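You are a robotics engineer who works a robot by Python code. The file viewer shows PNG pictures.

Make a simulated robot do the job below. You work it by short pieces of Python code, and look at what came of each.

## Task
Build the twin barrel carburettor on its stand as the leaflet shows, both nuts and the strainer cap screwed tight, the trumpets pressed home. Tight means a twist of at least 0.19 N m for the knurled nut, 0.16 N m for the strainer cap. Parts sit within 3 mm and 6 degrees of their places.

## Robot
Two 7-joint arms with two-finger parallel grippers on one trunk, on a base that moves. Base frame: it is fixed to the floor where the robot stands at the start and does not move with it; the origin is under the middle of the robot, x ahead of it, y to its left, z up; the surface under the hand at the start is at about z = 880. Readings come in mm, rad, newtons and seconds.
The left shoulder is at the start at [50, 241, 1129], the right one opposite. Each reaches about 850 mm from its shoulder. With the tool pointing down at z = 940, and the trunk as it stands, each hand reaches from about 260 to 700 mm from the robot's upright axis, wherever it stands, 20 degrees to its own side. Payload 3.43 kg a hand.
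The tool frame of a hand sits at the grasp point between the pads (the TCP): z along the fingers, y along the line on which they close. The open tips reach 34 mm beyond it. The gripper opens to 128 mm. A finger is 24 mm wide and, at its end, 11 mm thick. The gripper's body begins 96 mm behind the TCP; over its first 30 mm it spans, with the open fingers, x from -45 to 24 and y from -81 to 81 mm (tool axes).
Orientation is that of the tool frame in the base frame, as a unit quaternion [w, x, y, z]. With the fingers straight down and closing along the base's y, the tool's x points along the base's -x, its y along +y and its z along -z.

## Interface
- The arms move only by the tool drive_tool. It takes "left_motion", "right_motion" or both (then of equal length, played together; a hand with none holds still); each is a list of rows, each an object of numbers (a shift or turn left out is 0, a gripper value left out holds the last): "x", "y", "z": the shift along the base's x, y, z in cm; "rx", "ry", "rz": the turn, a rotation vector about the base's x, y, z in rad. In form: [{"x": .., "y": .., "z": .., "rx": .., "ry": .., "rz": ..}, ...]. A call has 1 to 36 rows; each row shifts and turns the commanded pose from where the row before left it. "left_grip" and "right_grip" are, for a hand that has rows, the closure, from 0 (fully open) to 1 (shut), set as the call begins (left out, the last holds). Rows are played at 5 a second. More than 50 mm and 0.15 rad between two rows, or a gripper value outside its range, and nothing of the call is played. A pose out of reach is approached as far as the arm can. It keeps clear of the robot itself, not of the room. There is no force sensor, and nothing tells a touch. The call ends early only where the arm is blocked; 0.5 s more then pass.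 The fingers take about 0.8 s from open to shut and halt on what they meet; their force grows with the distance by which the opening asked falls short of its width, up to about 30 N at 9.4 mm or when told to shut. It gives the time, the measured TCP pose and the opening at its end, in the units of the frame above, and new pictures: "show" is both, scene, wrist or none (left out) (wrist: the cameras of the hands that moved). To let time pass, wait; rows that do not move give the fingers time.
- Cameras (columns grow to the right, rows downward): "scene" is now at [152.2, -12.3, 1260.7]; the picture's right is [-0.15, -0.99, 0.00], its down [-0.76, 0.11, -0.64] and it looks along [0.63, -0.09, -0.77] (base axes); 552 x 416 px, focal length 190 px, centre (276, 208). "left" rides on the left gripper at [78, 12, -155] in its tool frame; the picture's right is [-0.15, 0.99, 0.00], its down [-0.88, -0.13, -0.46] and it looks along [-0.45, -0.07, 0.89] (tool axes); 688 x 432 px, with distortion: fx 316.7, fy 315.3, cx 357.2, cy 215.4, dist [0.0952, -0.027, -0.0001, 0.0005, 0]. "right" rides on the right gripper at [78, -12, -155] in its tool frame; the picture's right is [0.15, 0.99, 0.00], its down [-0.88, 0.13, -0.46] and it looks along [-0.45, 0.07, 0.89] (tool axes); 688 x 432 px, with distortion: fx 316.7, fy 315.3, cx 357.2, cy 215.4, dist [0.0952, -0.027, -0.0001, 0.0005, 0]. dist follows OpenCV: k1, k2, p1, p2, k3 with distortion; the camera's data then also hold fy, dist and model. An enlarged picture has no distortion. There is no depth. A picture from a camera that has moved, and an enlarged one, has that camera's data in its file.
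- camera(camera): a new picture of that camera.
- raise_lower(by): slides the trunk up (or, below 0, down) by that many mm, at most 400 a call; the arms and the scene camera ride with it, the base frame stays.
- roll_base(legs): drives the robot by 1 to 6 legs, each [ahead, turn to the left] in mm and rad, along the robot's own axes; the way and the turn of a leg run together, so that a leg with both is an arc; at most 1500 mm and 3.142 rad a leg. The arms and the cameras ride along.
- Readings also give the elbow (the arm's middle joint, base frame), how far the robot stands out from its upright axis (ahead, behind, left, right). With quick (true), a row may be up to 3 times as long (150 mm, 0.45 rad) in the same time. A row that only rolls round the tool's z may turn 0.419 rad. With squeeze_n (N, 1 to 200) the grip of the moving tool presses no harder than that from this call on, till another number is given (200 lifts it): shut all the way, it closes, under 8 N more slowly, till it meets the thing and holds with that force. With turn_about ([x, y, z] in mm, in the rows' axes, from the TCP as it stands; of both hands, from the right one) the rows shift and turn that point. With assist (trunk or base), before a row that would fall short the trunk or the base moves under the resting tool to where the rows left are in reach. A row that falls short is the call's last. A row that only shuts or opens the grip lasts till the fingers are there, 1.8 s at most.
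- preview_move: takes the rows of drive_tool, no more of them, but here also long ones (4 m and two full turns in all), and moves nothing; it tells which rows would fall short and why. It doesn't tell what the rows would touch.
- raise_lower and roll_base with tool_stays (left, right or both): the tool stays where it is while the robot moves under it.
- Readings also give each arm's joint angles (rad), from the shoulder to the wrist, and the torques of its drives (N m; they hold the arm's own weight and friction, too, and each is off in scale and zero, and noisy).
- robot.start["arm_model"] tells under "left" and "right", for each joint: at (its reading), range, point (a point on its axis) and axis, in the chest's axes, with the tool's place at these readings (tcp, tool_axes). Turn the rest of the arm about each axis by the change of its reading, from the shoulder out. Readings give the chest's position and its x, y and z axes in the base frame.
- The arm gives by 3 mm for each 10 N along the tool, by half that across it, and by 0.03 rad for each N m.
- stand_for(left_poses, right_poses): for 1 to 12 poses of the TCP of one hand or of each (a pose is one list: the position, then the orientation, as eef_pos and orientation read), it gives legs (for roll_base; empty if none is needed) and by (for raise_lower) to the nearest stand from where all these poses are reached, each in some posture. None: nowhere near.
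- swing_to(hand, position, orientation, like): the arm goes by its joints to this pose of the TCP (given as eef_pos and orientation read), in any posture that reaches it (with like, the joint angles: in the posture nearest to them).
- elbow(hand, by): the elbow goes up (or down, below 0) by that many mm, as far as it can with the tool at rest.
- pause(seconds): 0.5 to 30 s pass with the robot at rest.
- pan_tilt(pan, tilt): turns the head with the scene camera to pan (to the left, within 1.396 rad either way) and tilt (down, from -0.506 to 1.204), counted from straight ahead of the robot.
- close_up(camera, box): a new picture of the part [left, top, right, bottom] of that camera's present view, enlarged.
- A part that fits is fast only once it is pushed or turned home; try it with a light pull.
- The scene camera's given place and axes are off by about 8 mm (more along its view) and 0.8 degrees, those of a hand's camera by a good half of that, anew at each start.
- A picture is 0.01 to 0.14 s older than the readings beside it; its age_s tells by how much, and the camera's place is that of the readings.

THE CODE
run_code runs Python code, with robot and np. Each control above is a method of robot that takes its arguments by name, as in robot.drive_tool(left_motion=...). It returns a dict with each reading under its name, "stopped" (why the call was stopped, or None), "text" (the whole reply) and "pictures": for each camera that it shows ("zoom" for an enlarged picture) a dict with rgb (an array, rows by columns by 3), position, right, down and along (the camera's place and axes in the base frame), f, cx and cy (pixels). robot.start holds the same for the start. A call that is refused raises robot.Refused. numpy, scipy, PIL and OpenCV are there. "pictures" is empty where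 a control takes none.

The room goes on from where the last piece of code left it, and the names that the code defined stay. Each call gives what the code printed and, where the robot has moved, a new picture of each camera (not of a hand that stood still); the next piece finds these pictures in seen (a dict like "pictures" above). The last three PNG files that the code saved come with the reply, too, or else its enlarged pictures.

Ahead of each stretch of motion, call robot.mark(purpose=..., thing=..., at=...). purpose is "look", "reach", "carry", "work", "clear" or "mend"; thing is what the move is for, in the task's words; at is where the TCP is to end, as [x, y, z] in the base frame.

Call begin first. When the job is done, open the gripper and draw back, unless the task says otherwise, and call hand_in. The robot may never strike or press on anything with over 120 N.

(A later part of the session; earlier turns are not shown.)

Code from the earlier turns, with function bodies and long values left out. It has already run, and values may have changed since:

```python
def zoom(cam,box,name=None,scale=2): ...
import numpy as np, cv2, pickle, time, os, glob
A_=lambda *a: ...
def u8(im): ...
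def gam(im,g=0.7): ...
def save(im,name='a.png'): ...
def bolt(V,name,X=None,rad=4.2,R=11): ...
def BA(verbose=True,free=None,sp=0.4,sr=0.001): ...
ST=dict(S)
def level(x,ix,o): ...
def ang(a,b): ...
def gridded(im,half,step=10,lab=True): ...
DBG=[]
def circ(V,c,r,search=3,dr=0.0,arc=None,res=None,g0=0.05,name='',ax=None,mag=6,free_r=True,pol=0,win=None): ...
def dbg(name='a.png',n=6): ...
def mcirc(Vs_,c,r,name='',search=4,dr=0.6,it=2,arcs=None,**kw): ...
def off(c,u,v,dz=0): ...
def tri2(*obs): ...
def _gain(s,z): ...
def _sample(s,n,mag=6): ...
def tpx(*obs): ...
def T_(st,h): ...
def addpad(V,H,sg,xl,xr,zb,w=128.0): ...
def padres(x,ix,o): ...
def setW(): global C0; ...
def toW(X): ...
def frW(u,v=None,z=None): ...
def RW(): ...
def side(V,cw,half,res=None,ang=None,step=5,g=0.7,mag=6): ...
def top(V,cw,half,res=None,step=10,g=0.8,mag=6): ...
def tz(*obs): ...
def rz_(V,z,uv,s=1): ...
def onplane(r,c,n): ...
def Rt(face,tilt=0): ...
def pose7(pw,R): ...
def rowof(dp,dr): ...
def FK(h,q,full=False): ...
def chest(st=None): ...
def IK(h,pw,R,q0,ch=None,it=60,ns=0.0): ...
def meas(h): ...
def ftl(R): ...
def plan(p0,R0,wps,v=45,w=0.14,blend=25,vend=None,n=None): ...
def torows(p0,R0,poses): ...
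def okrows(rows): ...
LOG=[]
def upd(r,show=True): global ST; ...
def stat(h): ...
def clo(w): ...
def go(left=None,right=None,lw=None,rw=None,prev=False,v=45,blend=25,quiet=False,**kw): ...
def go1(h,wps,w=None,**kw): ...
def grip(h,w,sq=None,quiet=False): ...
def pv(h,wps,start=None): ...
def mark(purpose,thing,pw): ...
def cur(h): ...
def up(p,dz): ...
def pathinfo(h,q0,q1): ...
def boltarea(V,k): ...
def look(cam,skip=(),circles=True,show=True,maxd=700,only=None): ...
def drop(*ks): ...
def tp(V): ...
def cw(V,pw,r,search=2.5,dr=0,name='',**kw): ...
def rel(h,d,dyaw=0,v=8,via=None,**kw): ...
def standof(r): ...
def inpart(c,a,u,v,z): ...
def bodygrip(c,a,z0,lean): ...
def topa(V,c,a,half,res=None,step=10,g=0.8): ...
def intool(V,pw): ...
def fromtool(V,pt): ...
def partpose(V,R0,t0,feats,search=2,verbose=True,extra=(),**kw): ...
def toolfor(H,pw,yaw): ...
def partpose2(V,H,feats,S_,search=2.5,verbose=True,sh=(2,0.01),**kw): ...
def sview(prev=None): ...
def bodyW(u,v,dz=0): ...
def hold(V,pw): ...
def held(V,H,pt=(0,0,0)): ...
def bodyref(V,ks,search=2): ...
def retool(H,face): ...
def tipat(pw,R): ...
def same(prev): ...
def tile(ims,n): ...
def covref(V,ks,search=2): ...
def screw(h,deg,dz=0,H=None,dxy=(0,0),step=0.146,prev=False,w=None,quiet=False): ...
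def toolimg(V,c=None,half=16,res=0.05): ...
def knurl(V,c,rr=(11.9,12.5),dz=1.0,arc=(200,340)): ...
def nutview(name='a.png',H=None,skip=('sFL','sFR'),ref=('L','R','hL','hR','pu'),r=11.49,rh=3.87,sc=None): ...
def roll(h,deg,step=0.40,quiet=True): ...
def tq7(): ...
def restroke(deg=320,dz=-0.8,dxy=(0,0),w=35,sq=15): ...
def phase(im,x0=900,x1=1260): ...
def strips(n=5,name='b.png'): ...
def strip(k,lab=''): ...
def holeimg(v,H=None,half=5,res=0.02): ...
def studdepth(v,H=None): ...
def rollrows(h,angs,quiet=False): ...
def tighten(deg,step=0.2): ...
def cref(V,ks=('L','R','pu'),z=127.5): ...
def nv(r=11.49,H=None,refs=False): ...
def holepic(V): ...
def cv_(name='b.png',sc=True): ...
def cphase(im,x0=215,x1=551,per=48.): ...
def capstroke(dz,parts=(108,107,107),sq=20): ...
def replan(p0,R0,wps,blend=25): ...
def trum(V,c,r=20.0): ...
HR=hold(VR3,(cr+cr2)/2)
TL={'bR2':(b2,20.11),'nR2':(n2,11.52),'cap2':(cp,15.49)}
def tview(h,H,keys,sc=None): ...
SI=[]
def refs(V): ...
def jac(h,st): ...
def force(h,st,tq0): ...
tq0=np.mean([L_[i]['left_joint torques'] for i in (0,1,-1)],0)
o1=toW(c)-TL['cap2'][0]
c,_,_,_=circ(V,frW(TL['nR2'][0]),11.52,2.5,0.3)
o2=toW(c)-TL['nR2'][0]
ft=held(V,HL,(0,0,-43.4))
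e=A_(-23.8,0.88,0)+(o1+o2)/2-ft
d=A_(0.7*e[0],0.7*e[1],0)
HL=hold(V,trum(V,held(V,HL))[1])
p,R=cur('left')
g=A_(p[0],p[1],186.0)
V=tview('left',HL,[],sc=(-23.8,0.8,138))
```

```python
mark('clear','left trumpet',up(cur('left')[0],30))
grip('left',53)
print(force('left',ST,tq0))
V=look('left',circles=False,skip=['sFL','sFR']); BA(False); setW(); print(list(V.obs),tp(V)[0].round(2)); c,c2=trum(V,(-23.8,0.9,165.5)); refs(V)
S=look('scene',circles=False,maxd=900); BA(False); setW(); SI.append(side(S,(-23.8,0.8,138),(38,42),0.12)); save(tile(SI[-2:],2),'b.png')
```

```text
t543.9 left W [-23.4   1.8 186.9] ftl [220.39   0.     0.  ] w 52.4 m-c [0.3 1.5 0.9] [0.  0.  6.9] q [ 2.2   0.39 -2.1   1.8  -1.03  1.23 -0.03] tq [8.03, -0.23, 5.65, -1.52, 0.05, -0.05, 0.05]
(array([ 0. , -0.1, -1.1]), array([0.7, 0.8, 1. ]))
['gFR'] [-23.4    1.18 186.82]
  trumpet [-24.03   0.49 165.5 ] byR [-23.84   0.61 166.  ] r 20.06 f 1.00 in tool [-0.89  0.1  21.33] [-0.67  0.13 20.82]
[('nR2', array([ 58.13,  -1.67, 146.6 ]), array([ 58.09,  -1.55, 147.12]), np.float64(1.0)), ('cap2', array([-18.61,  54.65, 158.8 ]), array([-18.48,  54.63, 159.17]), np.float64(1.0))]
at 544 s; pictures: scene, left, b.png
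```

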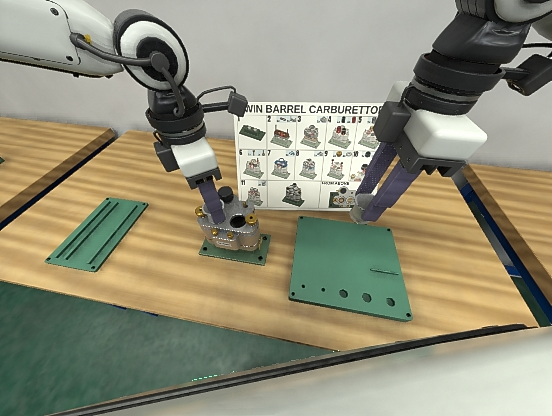

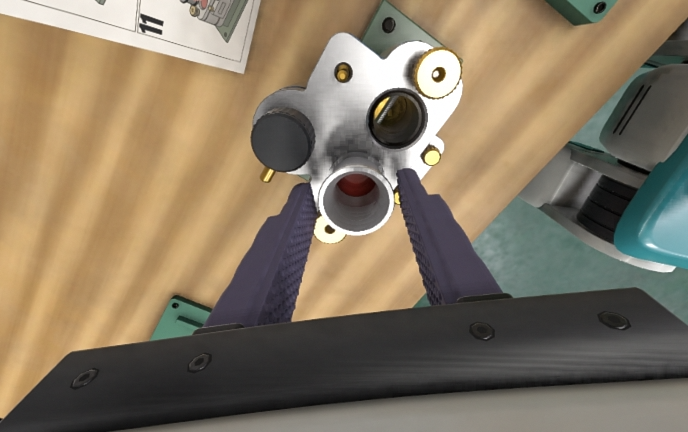

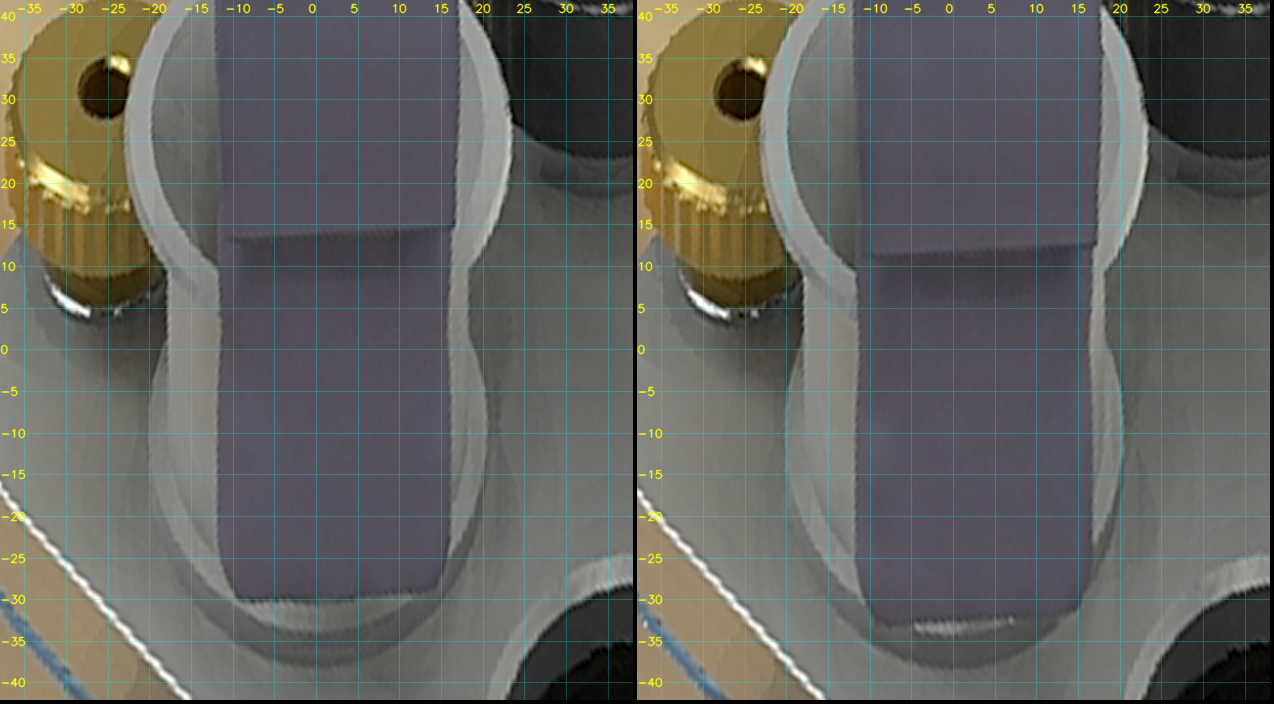

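```python
pL,RL=cur('left'); pR,RR=cur('right')
g2,R2_=toolfor(HR,A_(24.0,1.6,195.5),-41.7); print(g2,ftl(R2_))
wL=[(up(pL,34),RL,13),((-150,0,235),Rt(205),45),((-290,0,225),Rt(185),40)]
wR=[((215,12,246),RR,14),(up(g2,33),R2_,32),(g2,R2_,9)]
go(left=wL,right=wR,prev=True,blend=15)
```

```text
[ 24.76   1.66 218.08] [180.14   3.    -0.08]
preview 15 every row is in reach
at 544 s; pictures: scene
```

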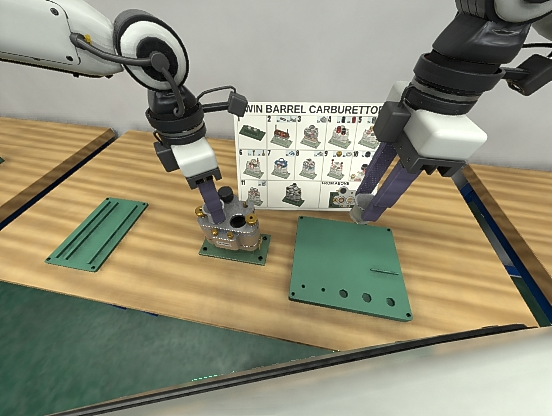

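```python
mark('carry','right trumpet',up(g2,-30))
go(left=wL,right=wR,blend=15)
V=look('right',circles=False,skip=['sFL','sFR']); S=look('scene',circles=False,maxd=900); BA(False); setW(); print(list(V.obs),tp(V)[0],ftl(tp(V)[1]))
c,c2=trum(V,held(V,HR)); f1=cw(V,up(c2,-43.4),15.0,2,0.0,name='foot',arc=(125,235),free_r=False)
b2=cw(V,(24.15,-0.18,126.0),20.1,2,0.1,name='boreR',arc=(-65,65,150,210)); n2=cw(V,(58,-1.3,146.6),11.52,2,0.15,name='nutR'); cp=cw(V,(-18.6,54.9,158.7),15.49,2,0.15,name='cap')
fs=cw(S,up(c2,-35.3),20.4,2.5,0.2,name='flangeS',arc=(190,390))
dbg('a.png'); save(side(S,(24.1,-0.2,155),(50,50),0.1),'b.png')
```

```text
t547.3 left W [-288.5   -0.1  224.7] ftl [185.72  -0.02   0.16] w 52.4 m-c [ 1.5 -0.1 -0.3] [-2.8 -0.6 12.5] q [ 2.18  0.85 -2.14  1.46 -1.18  1.54 -1.31] tq [8.94, -4.7, 6.37, -0.92, 0.08, -0.05, 0.08]
t547.3 right W [ 23.6   1.2 220.1] ftl [180.14   3.14  -0.14] w 44.3 m-c [-1.2 -0.5  2.1] [ 1.   2.5 -0. ] q [ 1.85  0.14 -1.55  1.58  1.84 -1.57  0.2 ] tq [13.18, 1.18, 6.68, -1.64, -0.14, 0.07, -0.02]
['sNR'] [ 23.18   1.36 220.16] [180.34   3.21  -0.09]
  trumpet [ 22.33   1.31 197.59] byR [ 22.65   1.34 198.2 ] r 20.07 f 1.00 in tool [ 0.41  0.08 22.59] [ 0.7   0.05 21.96]
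foot right [ 22.77   1.73 154.8 ] r 15.00 f 0.87 rms 0.05
boreR right [ 24.26  -0.12 126.  ] r 20.08 f 0.78 rms 0.05
nutR right [ 57.78  -1.26 146.6 ] r 11.49 f 0.96 rms 0.03
cap right [-18.72  54.74 158.7 ] r 15.53 f 0.47 rms 0.06
flangeS scene [ 24.83  -2.19 162.9 ] r 19.63 f 0.81 rms 0.11
at 547 s; pictures: scene, right, left, a.png, b.png
```

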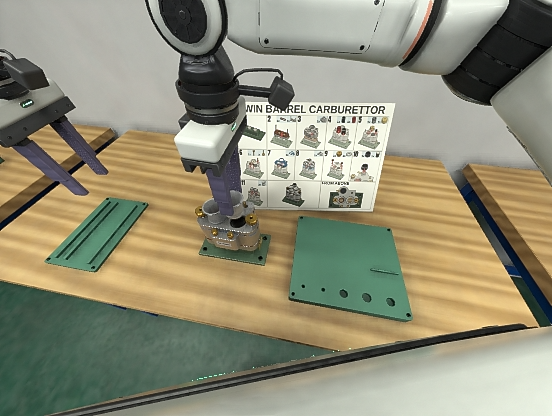

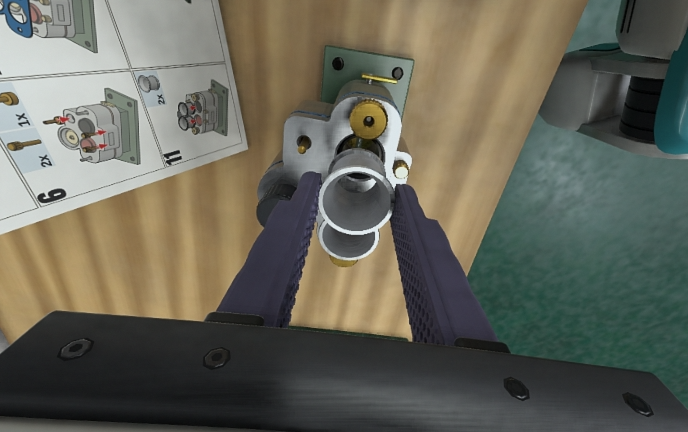

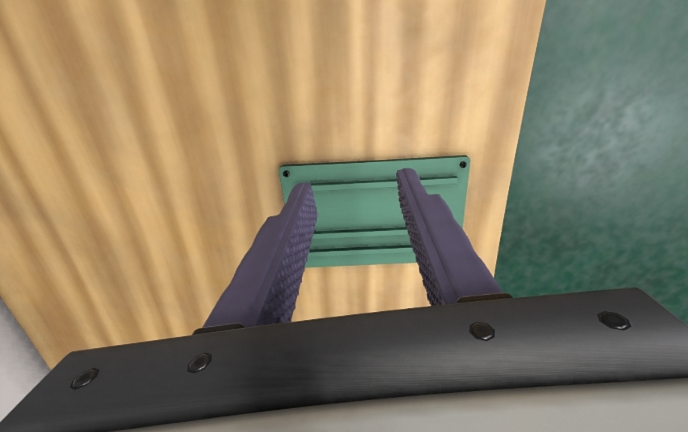

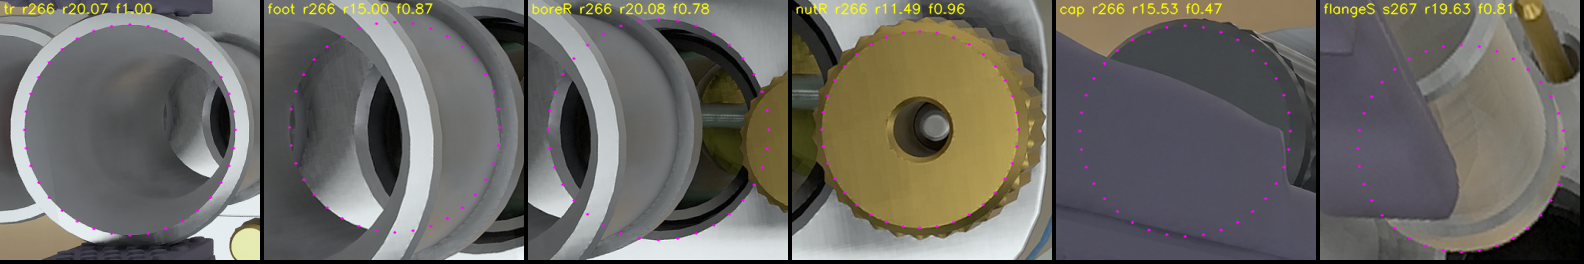

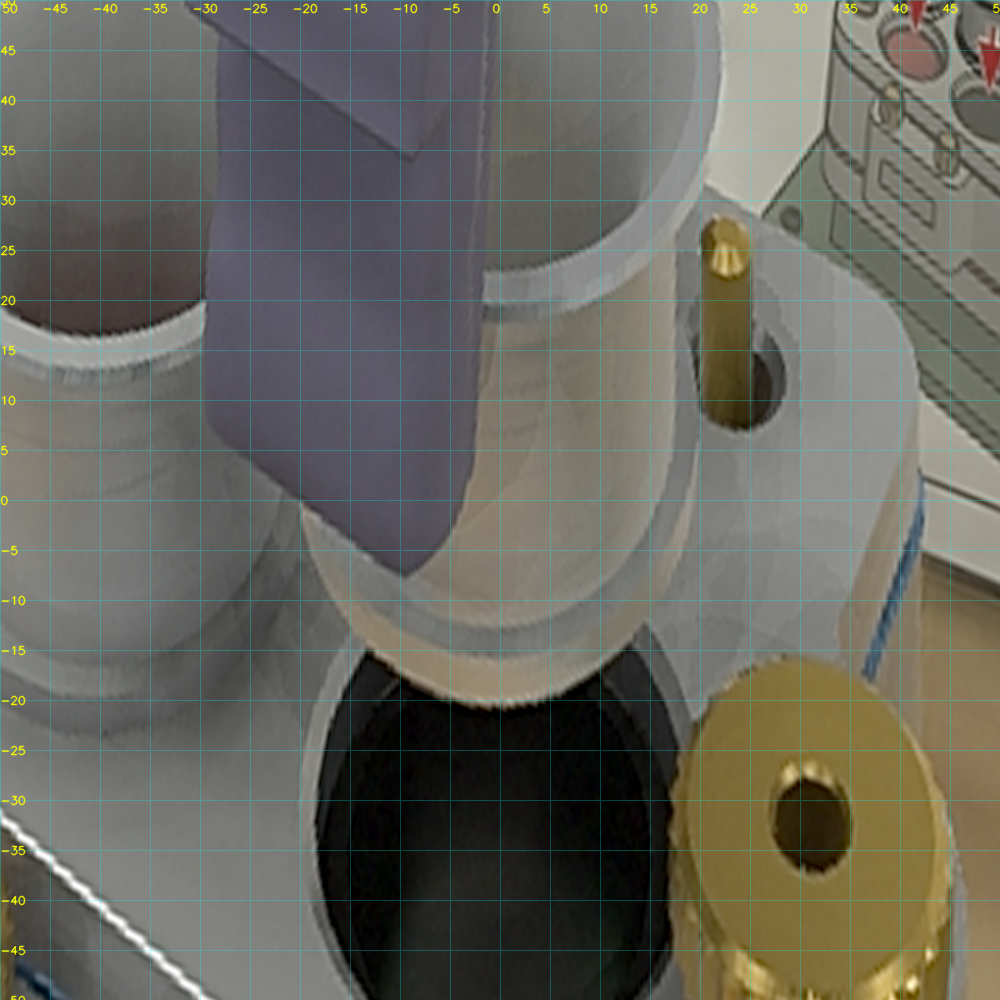

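```python
HR=hold(V,(c+2*c2)/3); TL['nR2']=(n2,11.49); BR=(b2+A_(24.15,-0.18,126))/2
p,R=cur('right'); d=A_(0.75,-1.5,0)
go(right=[(p+d+A_(0,0,-4),R,3),(p+d+A_(0,0,-25.5),R,4.5)],blend=0)
def rview(sc=None):
    V=look('right',circles=False,skip=['sFL','sFR']); BA(False); setW(); print(list(V.obs),'tool',tp(V)[0].round(2),ftl(tp(V)[1]).round(2))
    c,c2=trum(V,held(V,HR)); f1=cw(V,up(c2,-43.4),15.0,2,0.0,name='foot',arc=(125,235),free_r=False)
    cc,rr,f,rms=circ(V,frW(TL['nR2'][0]),11.49,2.5,0.3,name='nutR'); o=V.pose()[1]; on=toW(cc)-TL['nR2'][0]; print('  nut offset',on.round(2),'byR z',toW(o+(cc-o)*11.49/rr)[2].round(2),'f %.2f'%f)
    dbg('a.png')
    if sc is not None:
        S=look('scene',circles=False,maxd=900); BA(False); setW(); SI.append(side(S,sc,(38,42),0.12)); save(tile(SI[-2:],2),'b.png')
    return V,c2,f1,on
SI=[]
V,c2,f1,on=rview((24.2,-0.15,138)); print('err',(BR+on-f1)[:2].round(2))
tqR=[A_(l[0]['right_joint torques']) for l in LOG[-2:]]
```

```text
t549.2 right W [ 24.4  -0.2 195.1] ftl [180.14   3.21  -0.05] w 44.3 m-c [-1.1 -0.4  2.6] [-0.7  3.6  0. ] q [ 1.81  0.14 -1.58  1.61  1.79 -1.53  0.22] tq [13.47, 0.54, 7.18, -1.79, -0.17, 0.1, -0.08]
['sNR'] tool [ 24.35   0.18 195.1 ] [180.28   3.29  -0.06]
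  trumpet [ 23.68   0.15 172.93] byR [ 23.81   0.16 173.18] r 20.03 f 0.98 in tool [ 0.6   0.05 22.17] [ 0.71  0.03 21.92]
foot right [ 23.88   0.51 129.78] r 15.00 f 1.00 rms 0.03
  nut offset [0.08 0.13 0.  ] byR z 147.11 f 0.96
err [ 0.4  -0.54]
at 549 s; pictures: scene, right, a.png, b.png
```

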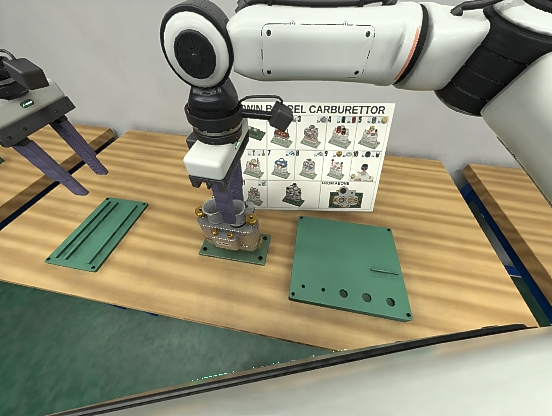

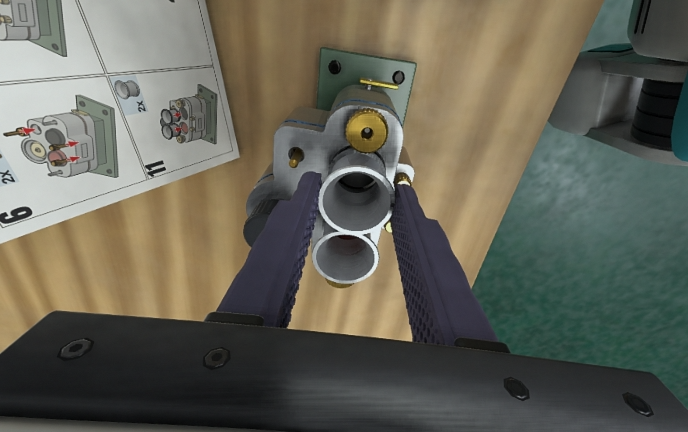

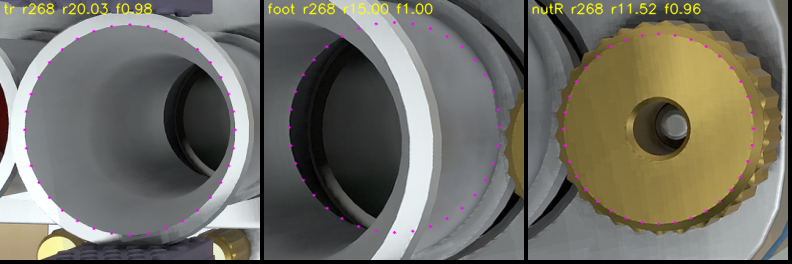

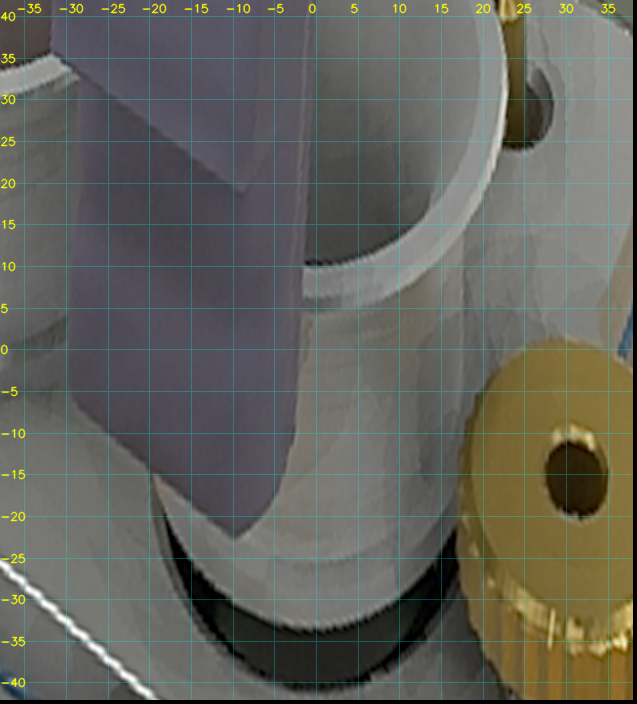

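```python
tq0R=np.mean(tqR,0)
p,R=cur('right'); d=A_(0.35,-0.45,0); g=A_(p[0]+d[0],p[1]+d[1],177.3)
mark('work','press the right trumpet home',A_(g[0],g[1],186.5))
go(right=[(p+d+A_(0,0,-1.5),R,1.5),(g,R,2)],blend=0,rw=0,squeeze_n=200)
print(force('right',ST,tq0R))
V,c2,f1,on=rview((24.2,-0.15,138))
```

```text
t551.2 right W [ 24.6  -1.1 186.6] ftl [179.72   3.49  -0.24] w 43.8 m-c [-1.3 -0.8  9.3] [ 2.6  8.5 -7.3] q [ 1.79  0.15 -1.58  1.62  1.77 -1.52  0.23] tq [7.73, -1.24, 1.66, -0.22, -0.1, 0.27, 0.05]
(array([ -1.8,  -0.8, -16.8]), array([0.8, 0.6, 0.9]))
['sNR'] tool [ 24.68  -0.5  186.56] [179.9    3.56  -0.25]
  trumpet [ 23.82  -0.45 164.4 ] byR [ 23.82  -0.45 164.39] r 20.00 f 0.97 in tool [ 0.51  0.05 22.18] [ 0.51  0.05 22.18]
foot right [ 24.31  -0.36 120.99] r 15.00 f 1.00 rms 0.03
  nut offset [ 0.31 -0.19 -0.  ] byR z 145.42 f 0.98
at 551 s; pictures: scene, right, a.png, b.png
```

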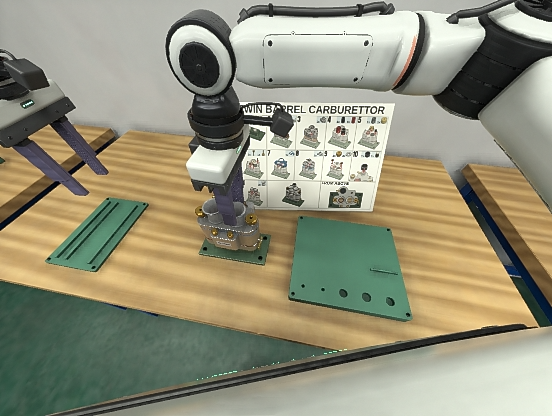

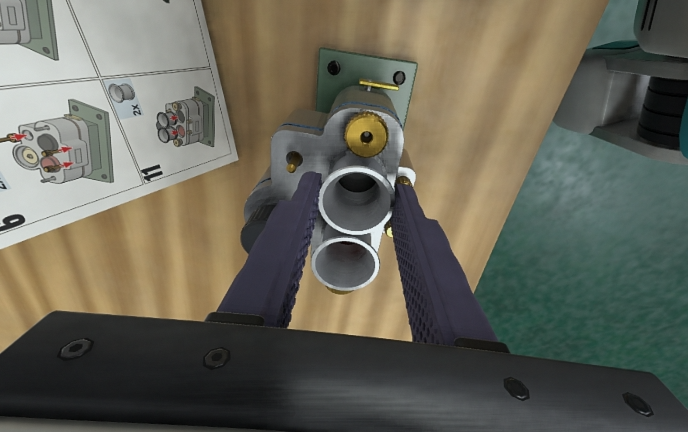

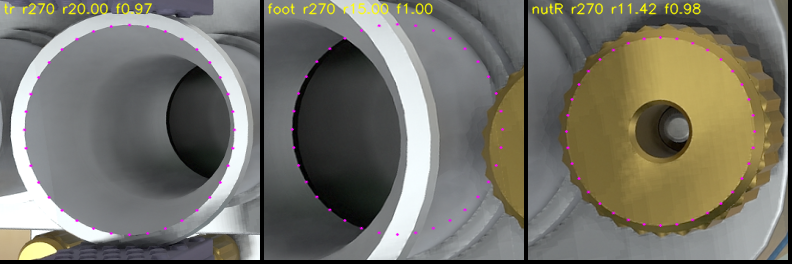

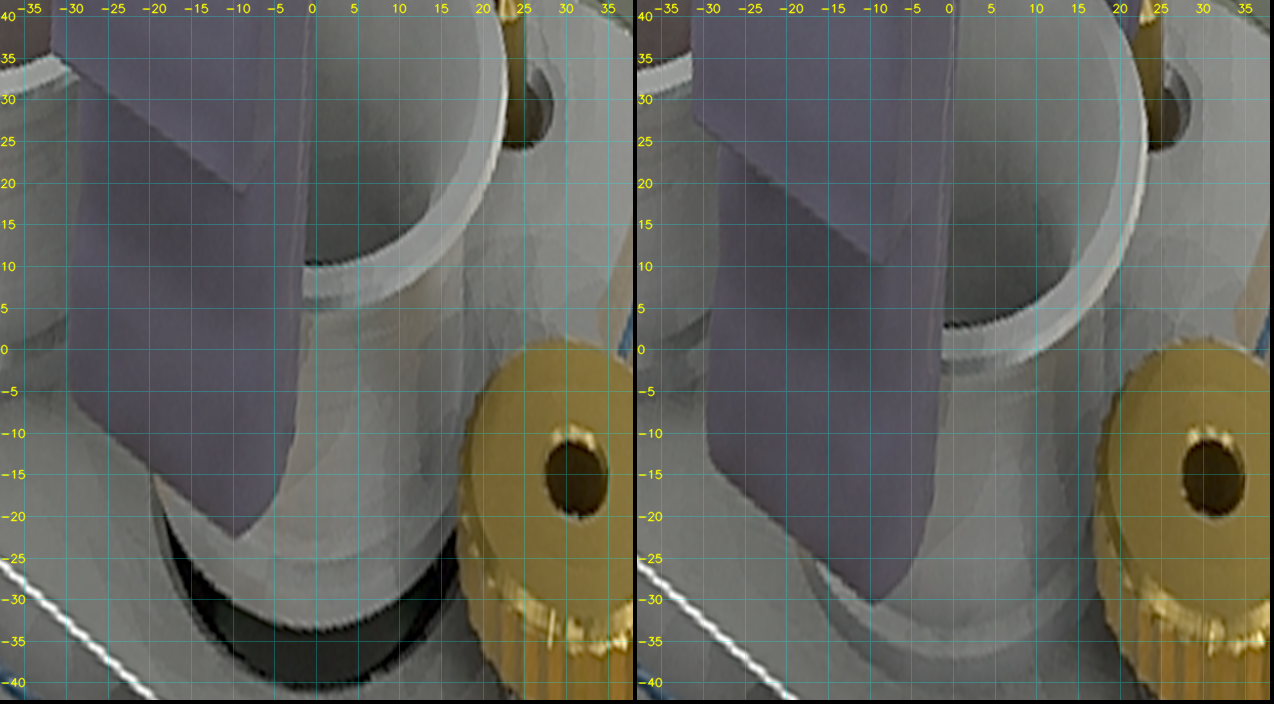

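```python
p,R=cur('right'); g=A_(p[0],p[1],186.6)
mark('work','light pull on the right trumpet',g)
go(right=[(up(g,-2.5),R,3.5),(g,R,1.2)],blend=0)
print(force('right',ST,tq0R))
V,c2,f1,on=rview((24.2,-0.15,138))
```

```text
t552.4 right W [ 24.5  -1.1 186.5] ftl [179.57   3.24  -0.19] w 43.9 m-c [-1.4 -0.9 -0.1] [  1.9   4.1 -10. ] q [ 1.8   0.15 -1.59  1.62  1.78 -1.52  0.23] tq [13.19, -0.37, 7.34, -1.1, 0.59, -0.06, -0.07]
(array([ 1. , -3. ,  0.9]), array([0.8, 0.6, 0.9]))
['sNR'] tool [ 24.48  -0.43 186.46] [179.9    3.26  -0.23]
  trumpet [ 23.69  -0.38 164.3 ] byR [ 23.7   -0.38 164.32] r 20.00 f 0.98 in tool [ 0.46  0.05 22.18] [ 0.47  0.05 22.16]
foot right [ 24.2   -0.31 120.92] r 15.00 f 1.00 rms 0.03
  nut offset [ 0.22 -0.14 -0.  ] byR z 145.43 f 0.99
at 552 s; pictures: scene, a.png, b.png
```

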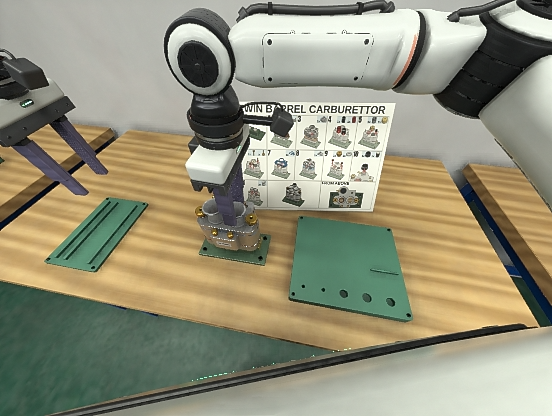

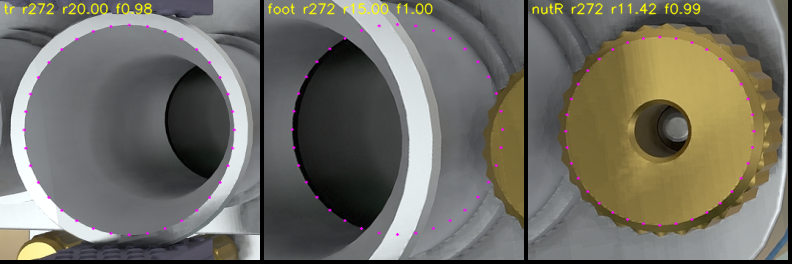

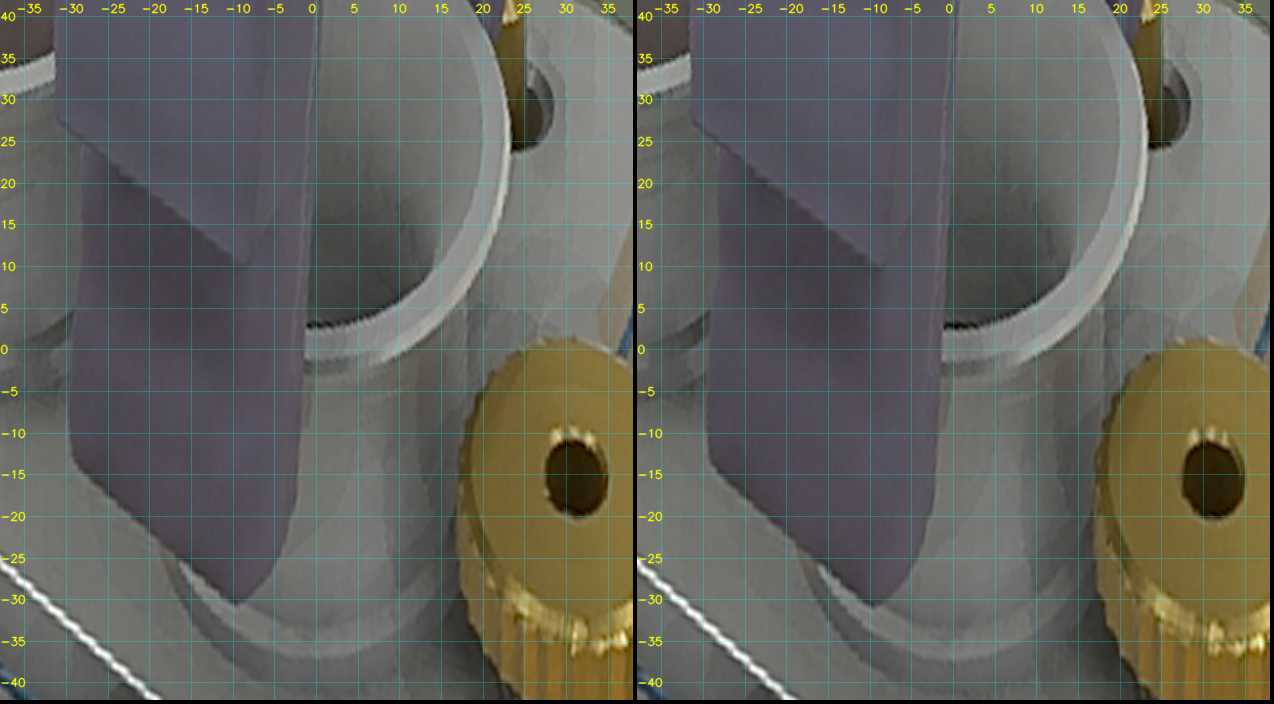

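```python
p,R=cur('right'); g=up(p,2.3)
go(right=[(g,R,0.8)],blend=0)
print(force('right',ST,tq0R))
V,c2,f1,on=rview((24.2,-0.15,138))
```

```text
t553.3 right W [ 24.4  -1.  186.6] ftl [179.57   3.21  -0.03] w 43.9 m-c [-1.4 -0.8 -2.4] [ -0.9   3.6 -10. ] q [ 1.8   0.15 -1.59  1.62  1.78 -1.52  0.23] tq [14.92, 0.64, 8.96, -2.16, 0.17, -0.25, -0.05]
(array([ 1.3, -1.2,  6. ]), array([0.8, 0.6, 0.9]))
['sNR'] tool [ 24.47  -0.27 186.46] [179.9    3.18  -0.15]
  trumpet [ 23.71  -0.27 164.29] byR [ 23.73  -0.27 164.32] r 20.00 f 0.98 in tool [ 0.47  0.05 22.18] [ 0.48  0.05 22.15]
foot right [ 24.22  -0.24 120.92] r 15.00 f 1.00 rms 0.03
  nut offset [ 0.22 -0.04  0.  ] byR z 145.45 f 0.99
at 553 s; pictures: scene, a.png, b.png
```

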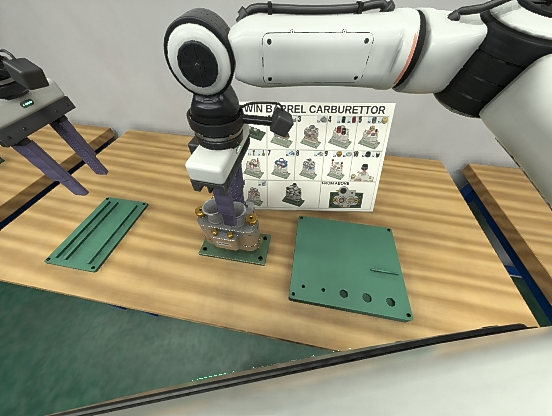

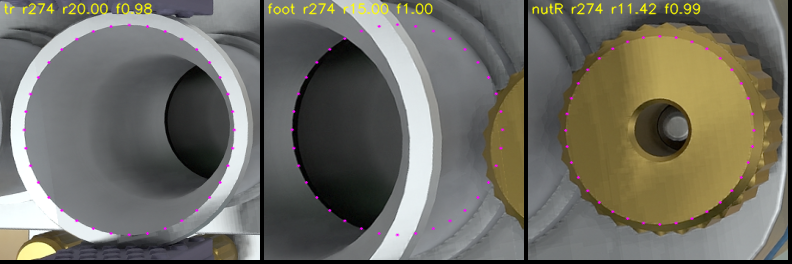

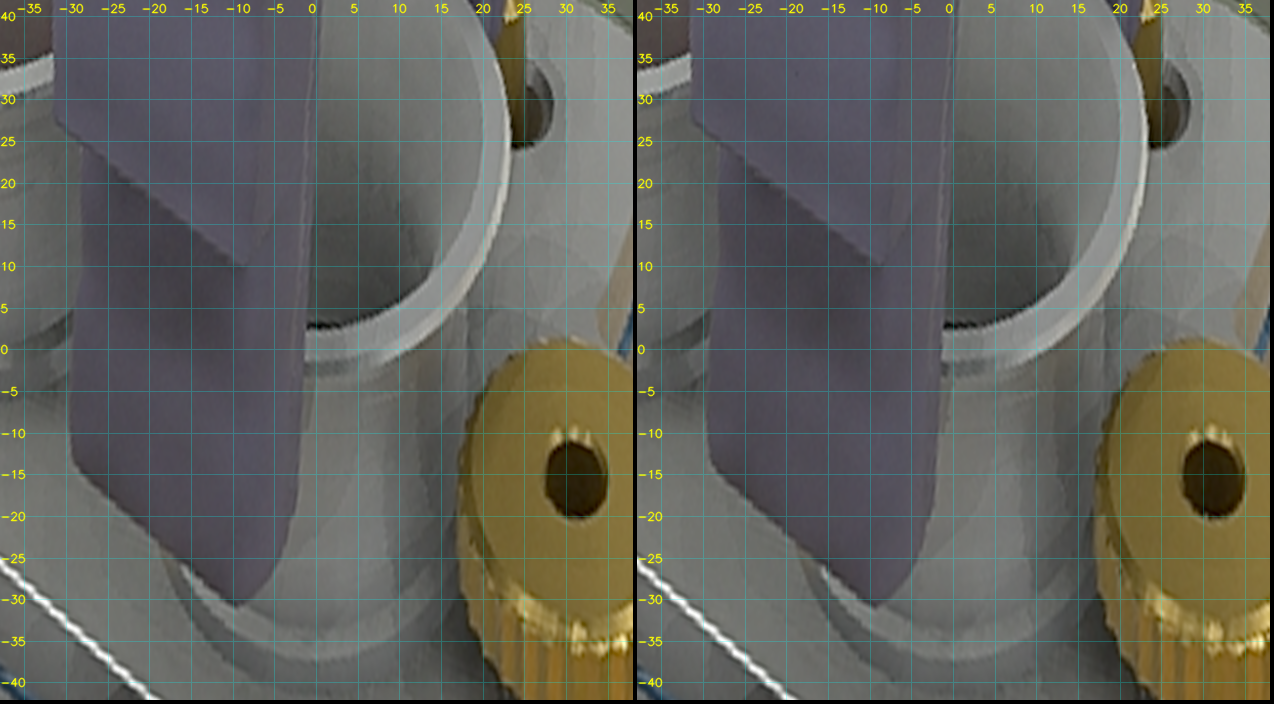

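```python
mark('clear','right trumpet',up(cur('right')[0],35))
grip('right',55)
print(force('right',ST,tq0R))
V=look('right',circles=False,skip=['sFL','sFR']); BA(False); setW(); print(list(V.obs),tp(V)[0].round(2)); trum(V,(24,-0.2,165.5)); trum(V,(-23.8,0.9,165.5)); DBG.clear(); VE0=V
S=look('scene',circles=False,maxd=900); BA(False); setW(); SI.append(side(S,(24.2,-0.15,138),(38,42),0.12)); save(tile(SI[-2:],2),'b.png')
```

```text
t554.2 right W [ 24.2  -0.1 190.7] ftl [179.57   3.24  -0.19] w 54.9 m-c [-1.6  0.1  1.7] [  1.9   4.1 -10. ] q [ 1.8   0.14 -1.59  1.62  1.79 -1.52  0.23] tq [12.95, 0.79, 6.96, -1.87, -0.09, -0.01, -0.11]
(array([ 0.2, -0.1, -0.3]), array([0.8, 0.6, 0.9]))
['sNR'] [ 24.53  -0.77 190.68]
  trumpet [ 24.12   0.09 165.5 ] byR [ 23.9    0.07 165.07] r 19.95 f 1.00 in tool [ 1.   -0.84 25.17] [ 0.8  -0.82 25.61]
  trumpet [-23.85   1.13 165.5 ] byR [-24.35   1.1  164.88] r 19.93 f 0.99 in tool [-46.89  -1.83  27.87] [-47.36  -1.8   28.52]
at 554 s; pictures: scene, right, b.png
```

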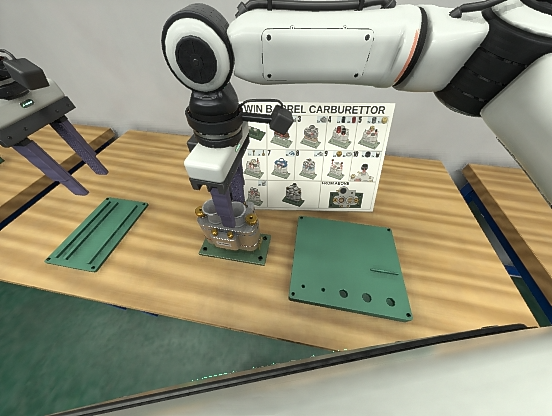

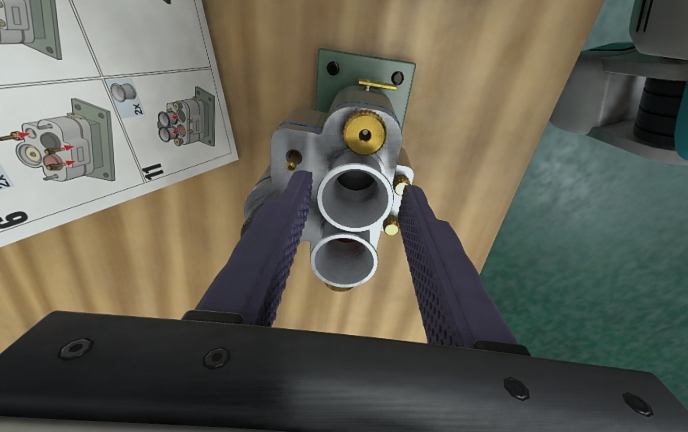

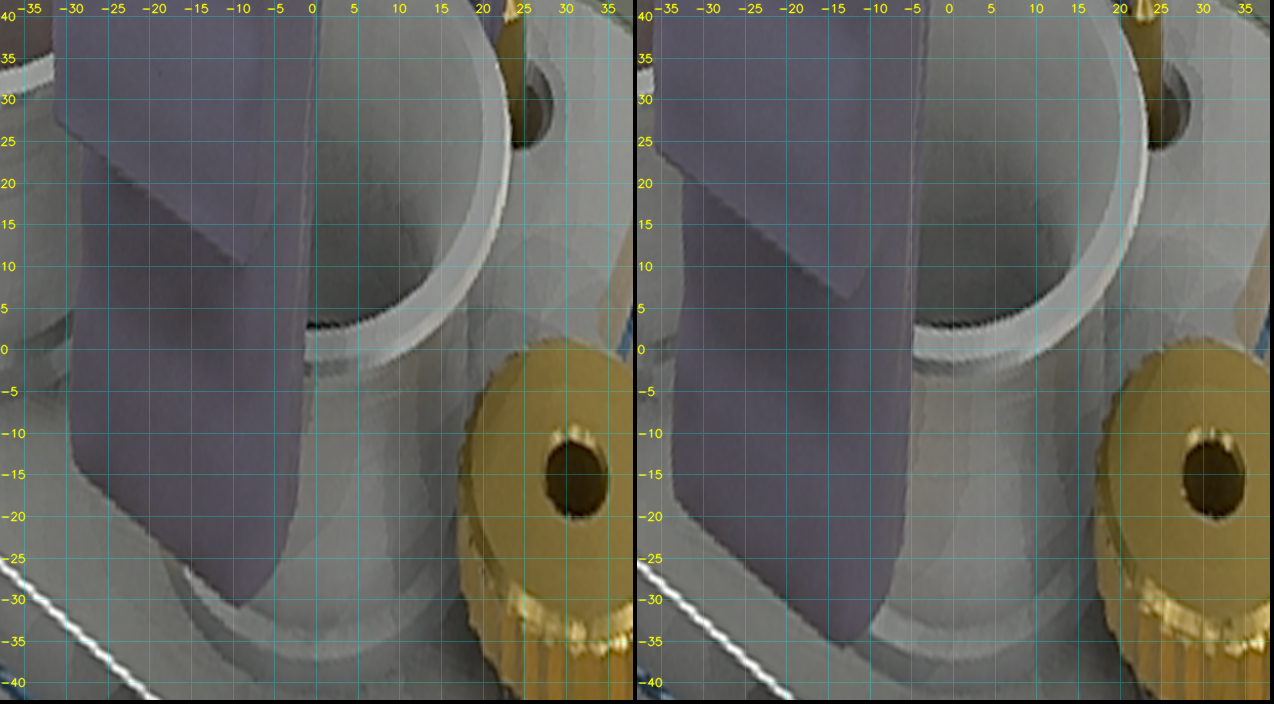

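```python
p,R=cur('right'); g=A_(235,5,255); Rf=Rt(150)
wR=[(up(p,42),R,14),(g,Rf,35)]
go(right=wR,prev=True,blend=15)
mark('clear','finished carburettor',g)
go(right=wR,blend=15,rw=100)
S=look('scene',circles=False,maxd=900); V=look('right',circles=False,skip=['sFL','sFR']); BA(False); setW()
for nm,c_,r_ in (('trL',(-23.8,0.9,165.5),20.0),('trR',(24.2,-0.15,165.5),20.0),('nutL',(-58.2,1.3,146.6),11.49),('nutR',(58,-1.3,146.6),11.49),('cap',(-18.7,54.9,158.7),15.5),('jetL',(-17.5,-34.2,126.3),5.5),('jetR',(18,-35,126.3),5.5)):
    cw(S,c_,r_,2.5,0.2,name=nm)
DBG.clear()
zoom('scene',[185,170,285,270],'a.png')
save(side(S,(0,-26,90),(100,85),0.125,ang=0,step=10),'b.png')
```

```text
preview 10 every row is in reach
t556.7 right W [233.6   4.5 256.2] ftl [150.01   0.4    0.09] w 99.8 m-c [-1.4 -0.5  1.2] [2.1 6.9 0.2] q [ 1.98  0.78 -1.53  2.11  2.   -1.7   0.65] tq [10.31, -2.43, 5.82, -2.82, 0.02, -0.1, -0.12]
trL scene [-24.13   1.3  165.5 ] r 19.94 f 1.00 rms 0.06
trR scene [ 23.93   0.32 165.5 ] r 19.95 f 0.99 rms 0.06
nutL scene [-58.29   1.13 146.6 ] r 11.43 f 0.57 rms 0.10
nutR scene [ 57.82  -1.09 146.6 ] r 11.49 f 0.82 rms 0.08
cap scene [-18.74  54.93 158.7 ] r 15.47 f 0.85 rms 0.10
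jetL scene [-17.93 -34.81 126.3 ] r 5.94 f 0.60 rms 0.13
jetR scene [ 17.41 -35.92 126.3 ] r 5.62 f 0.62 rms 0.12
at 557 s; pictures: scene, right, a.png, b.png
```

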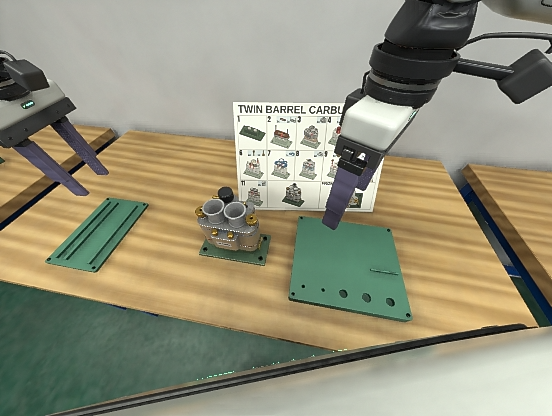

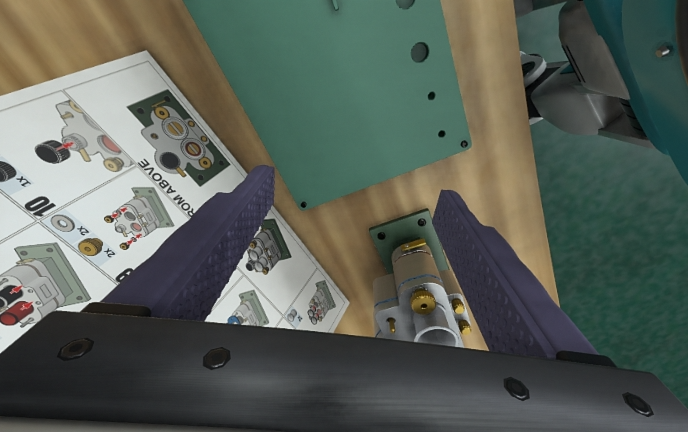

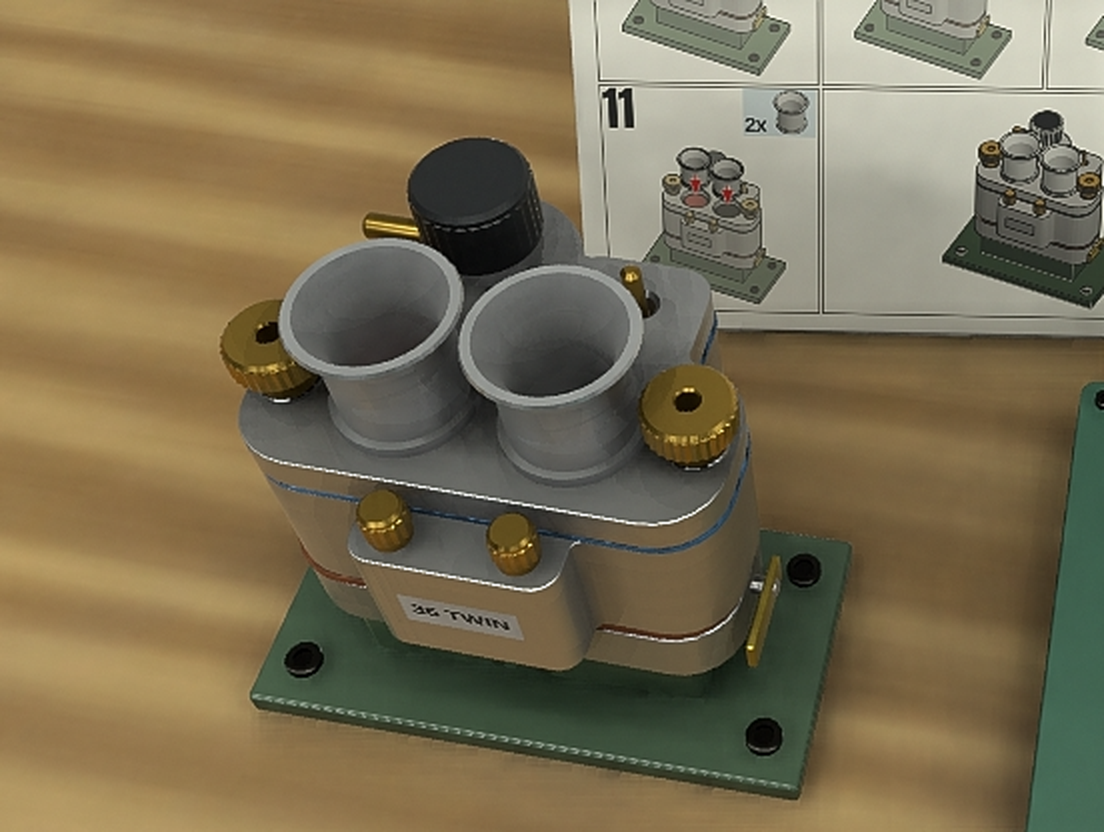

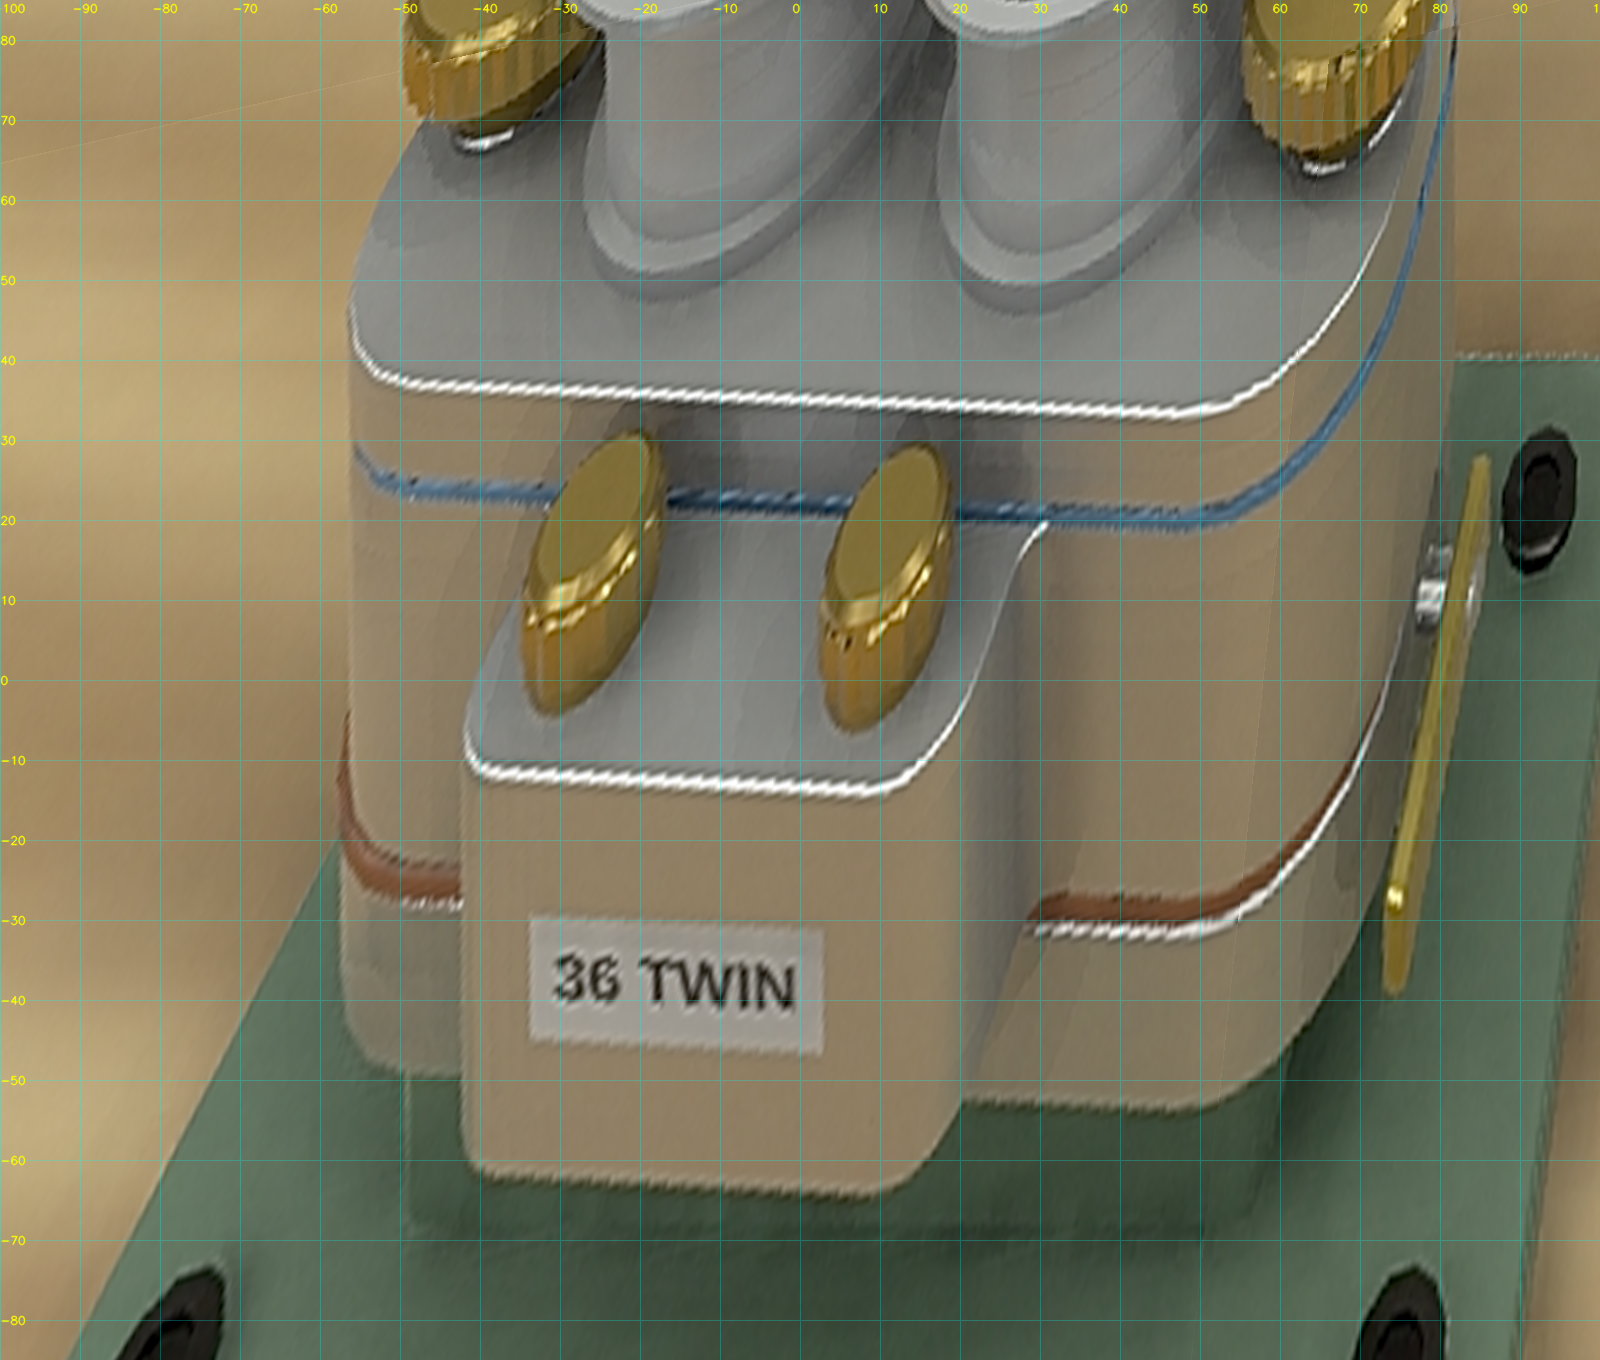

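Request:
hand_in()

```text
Handed in.
```

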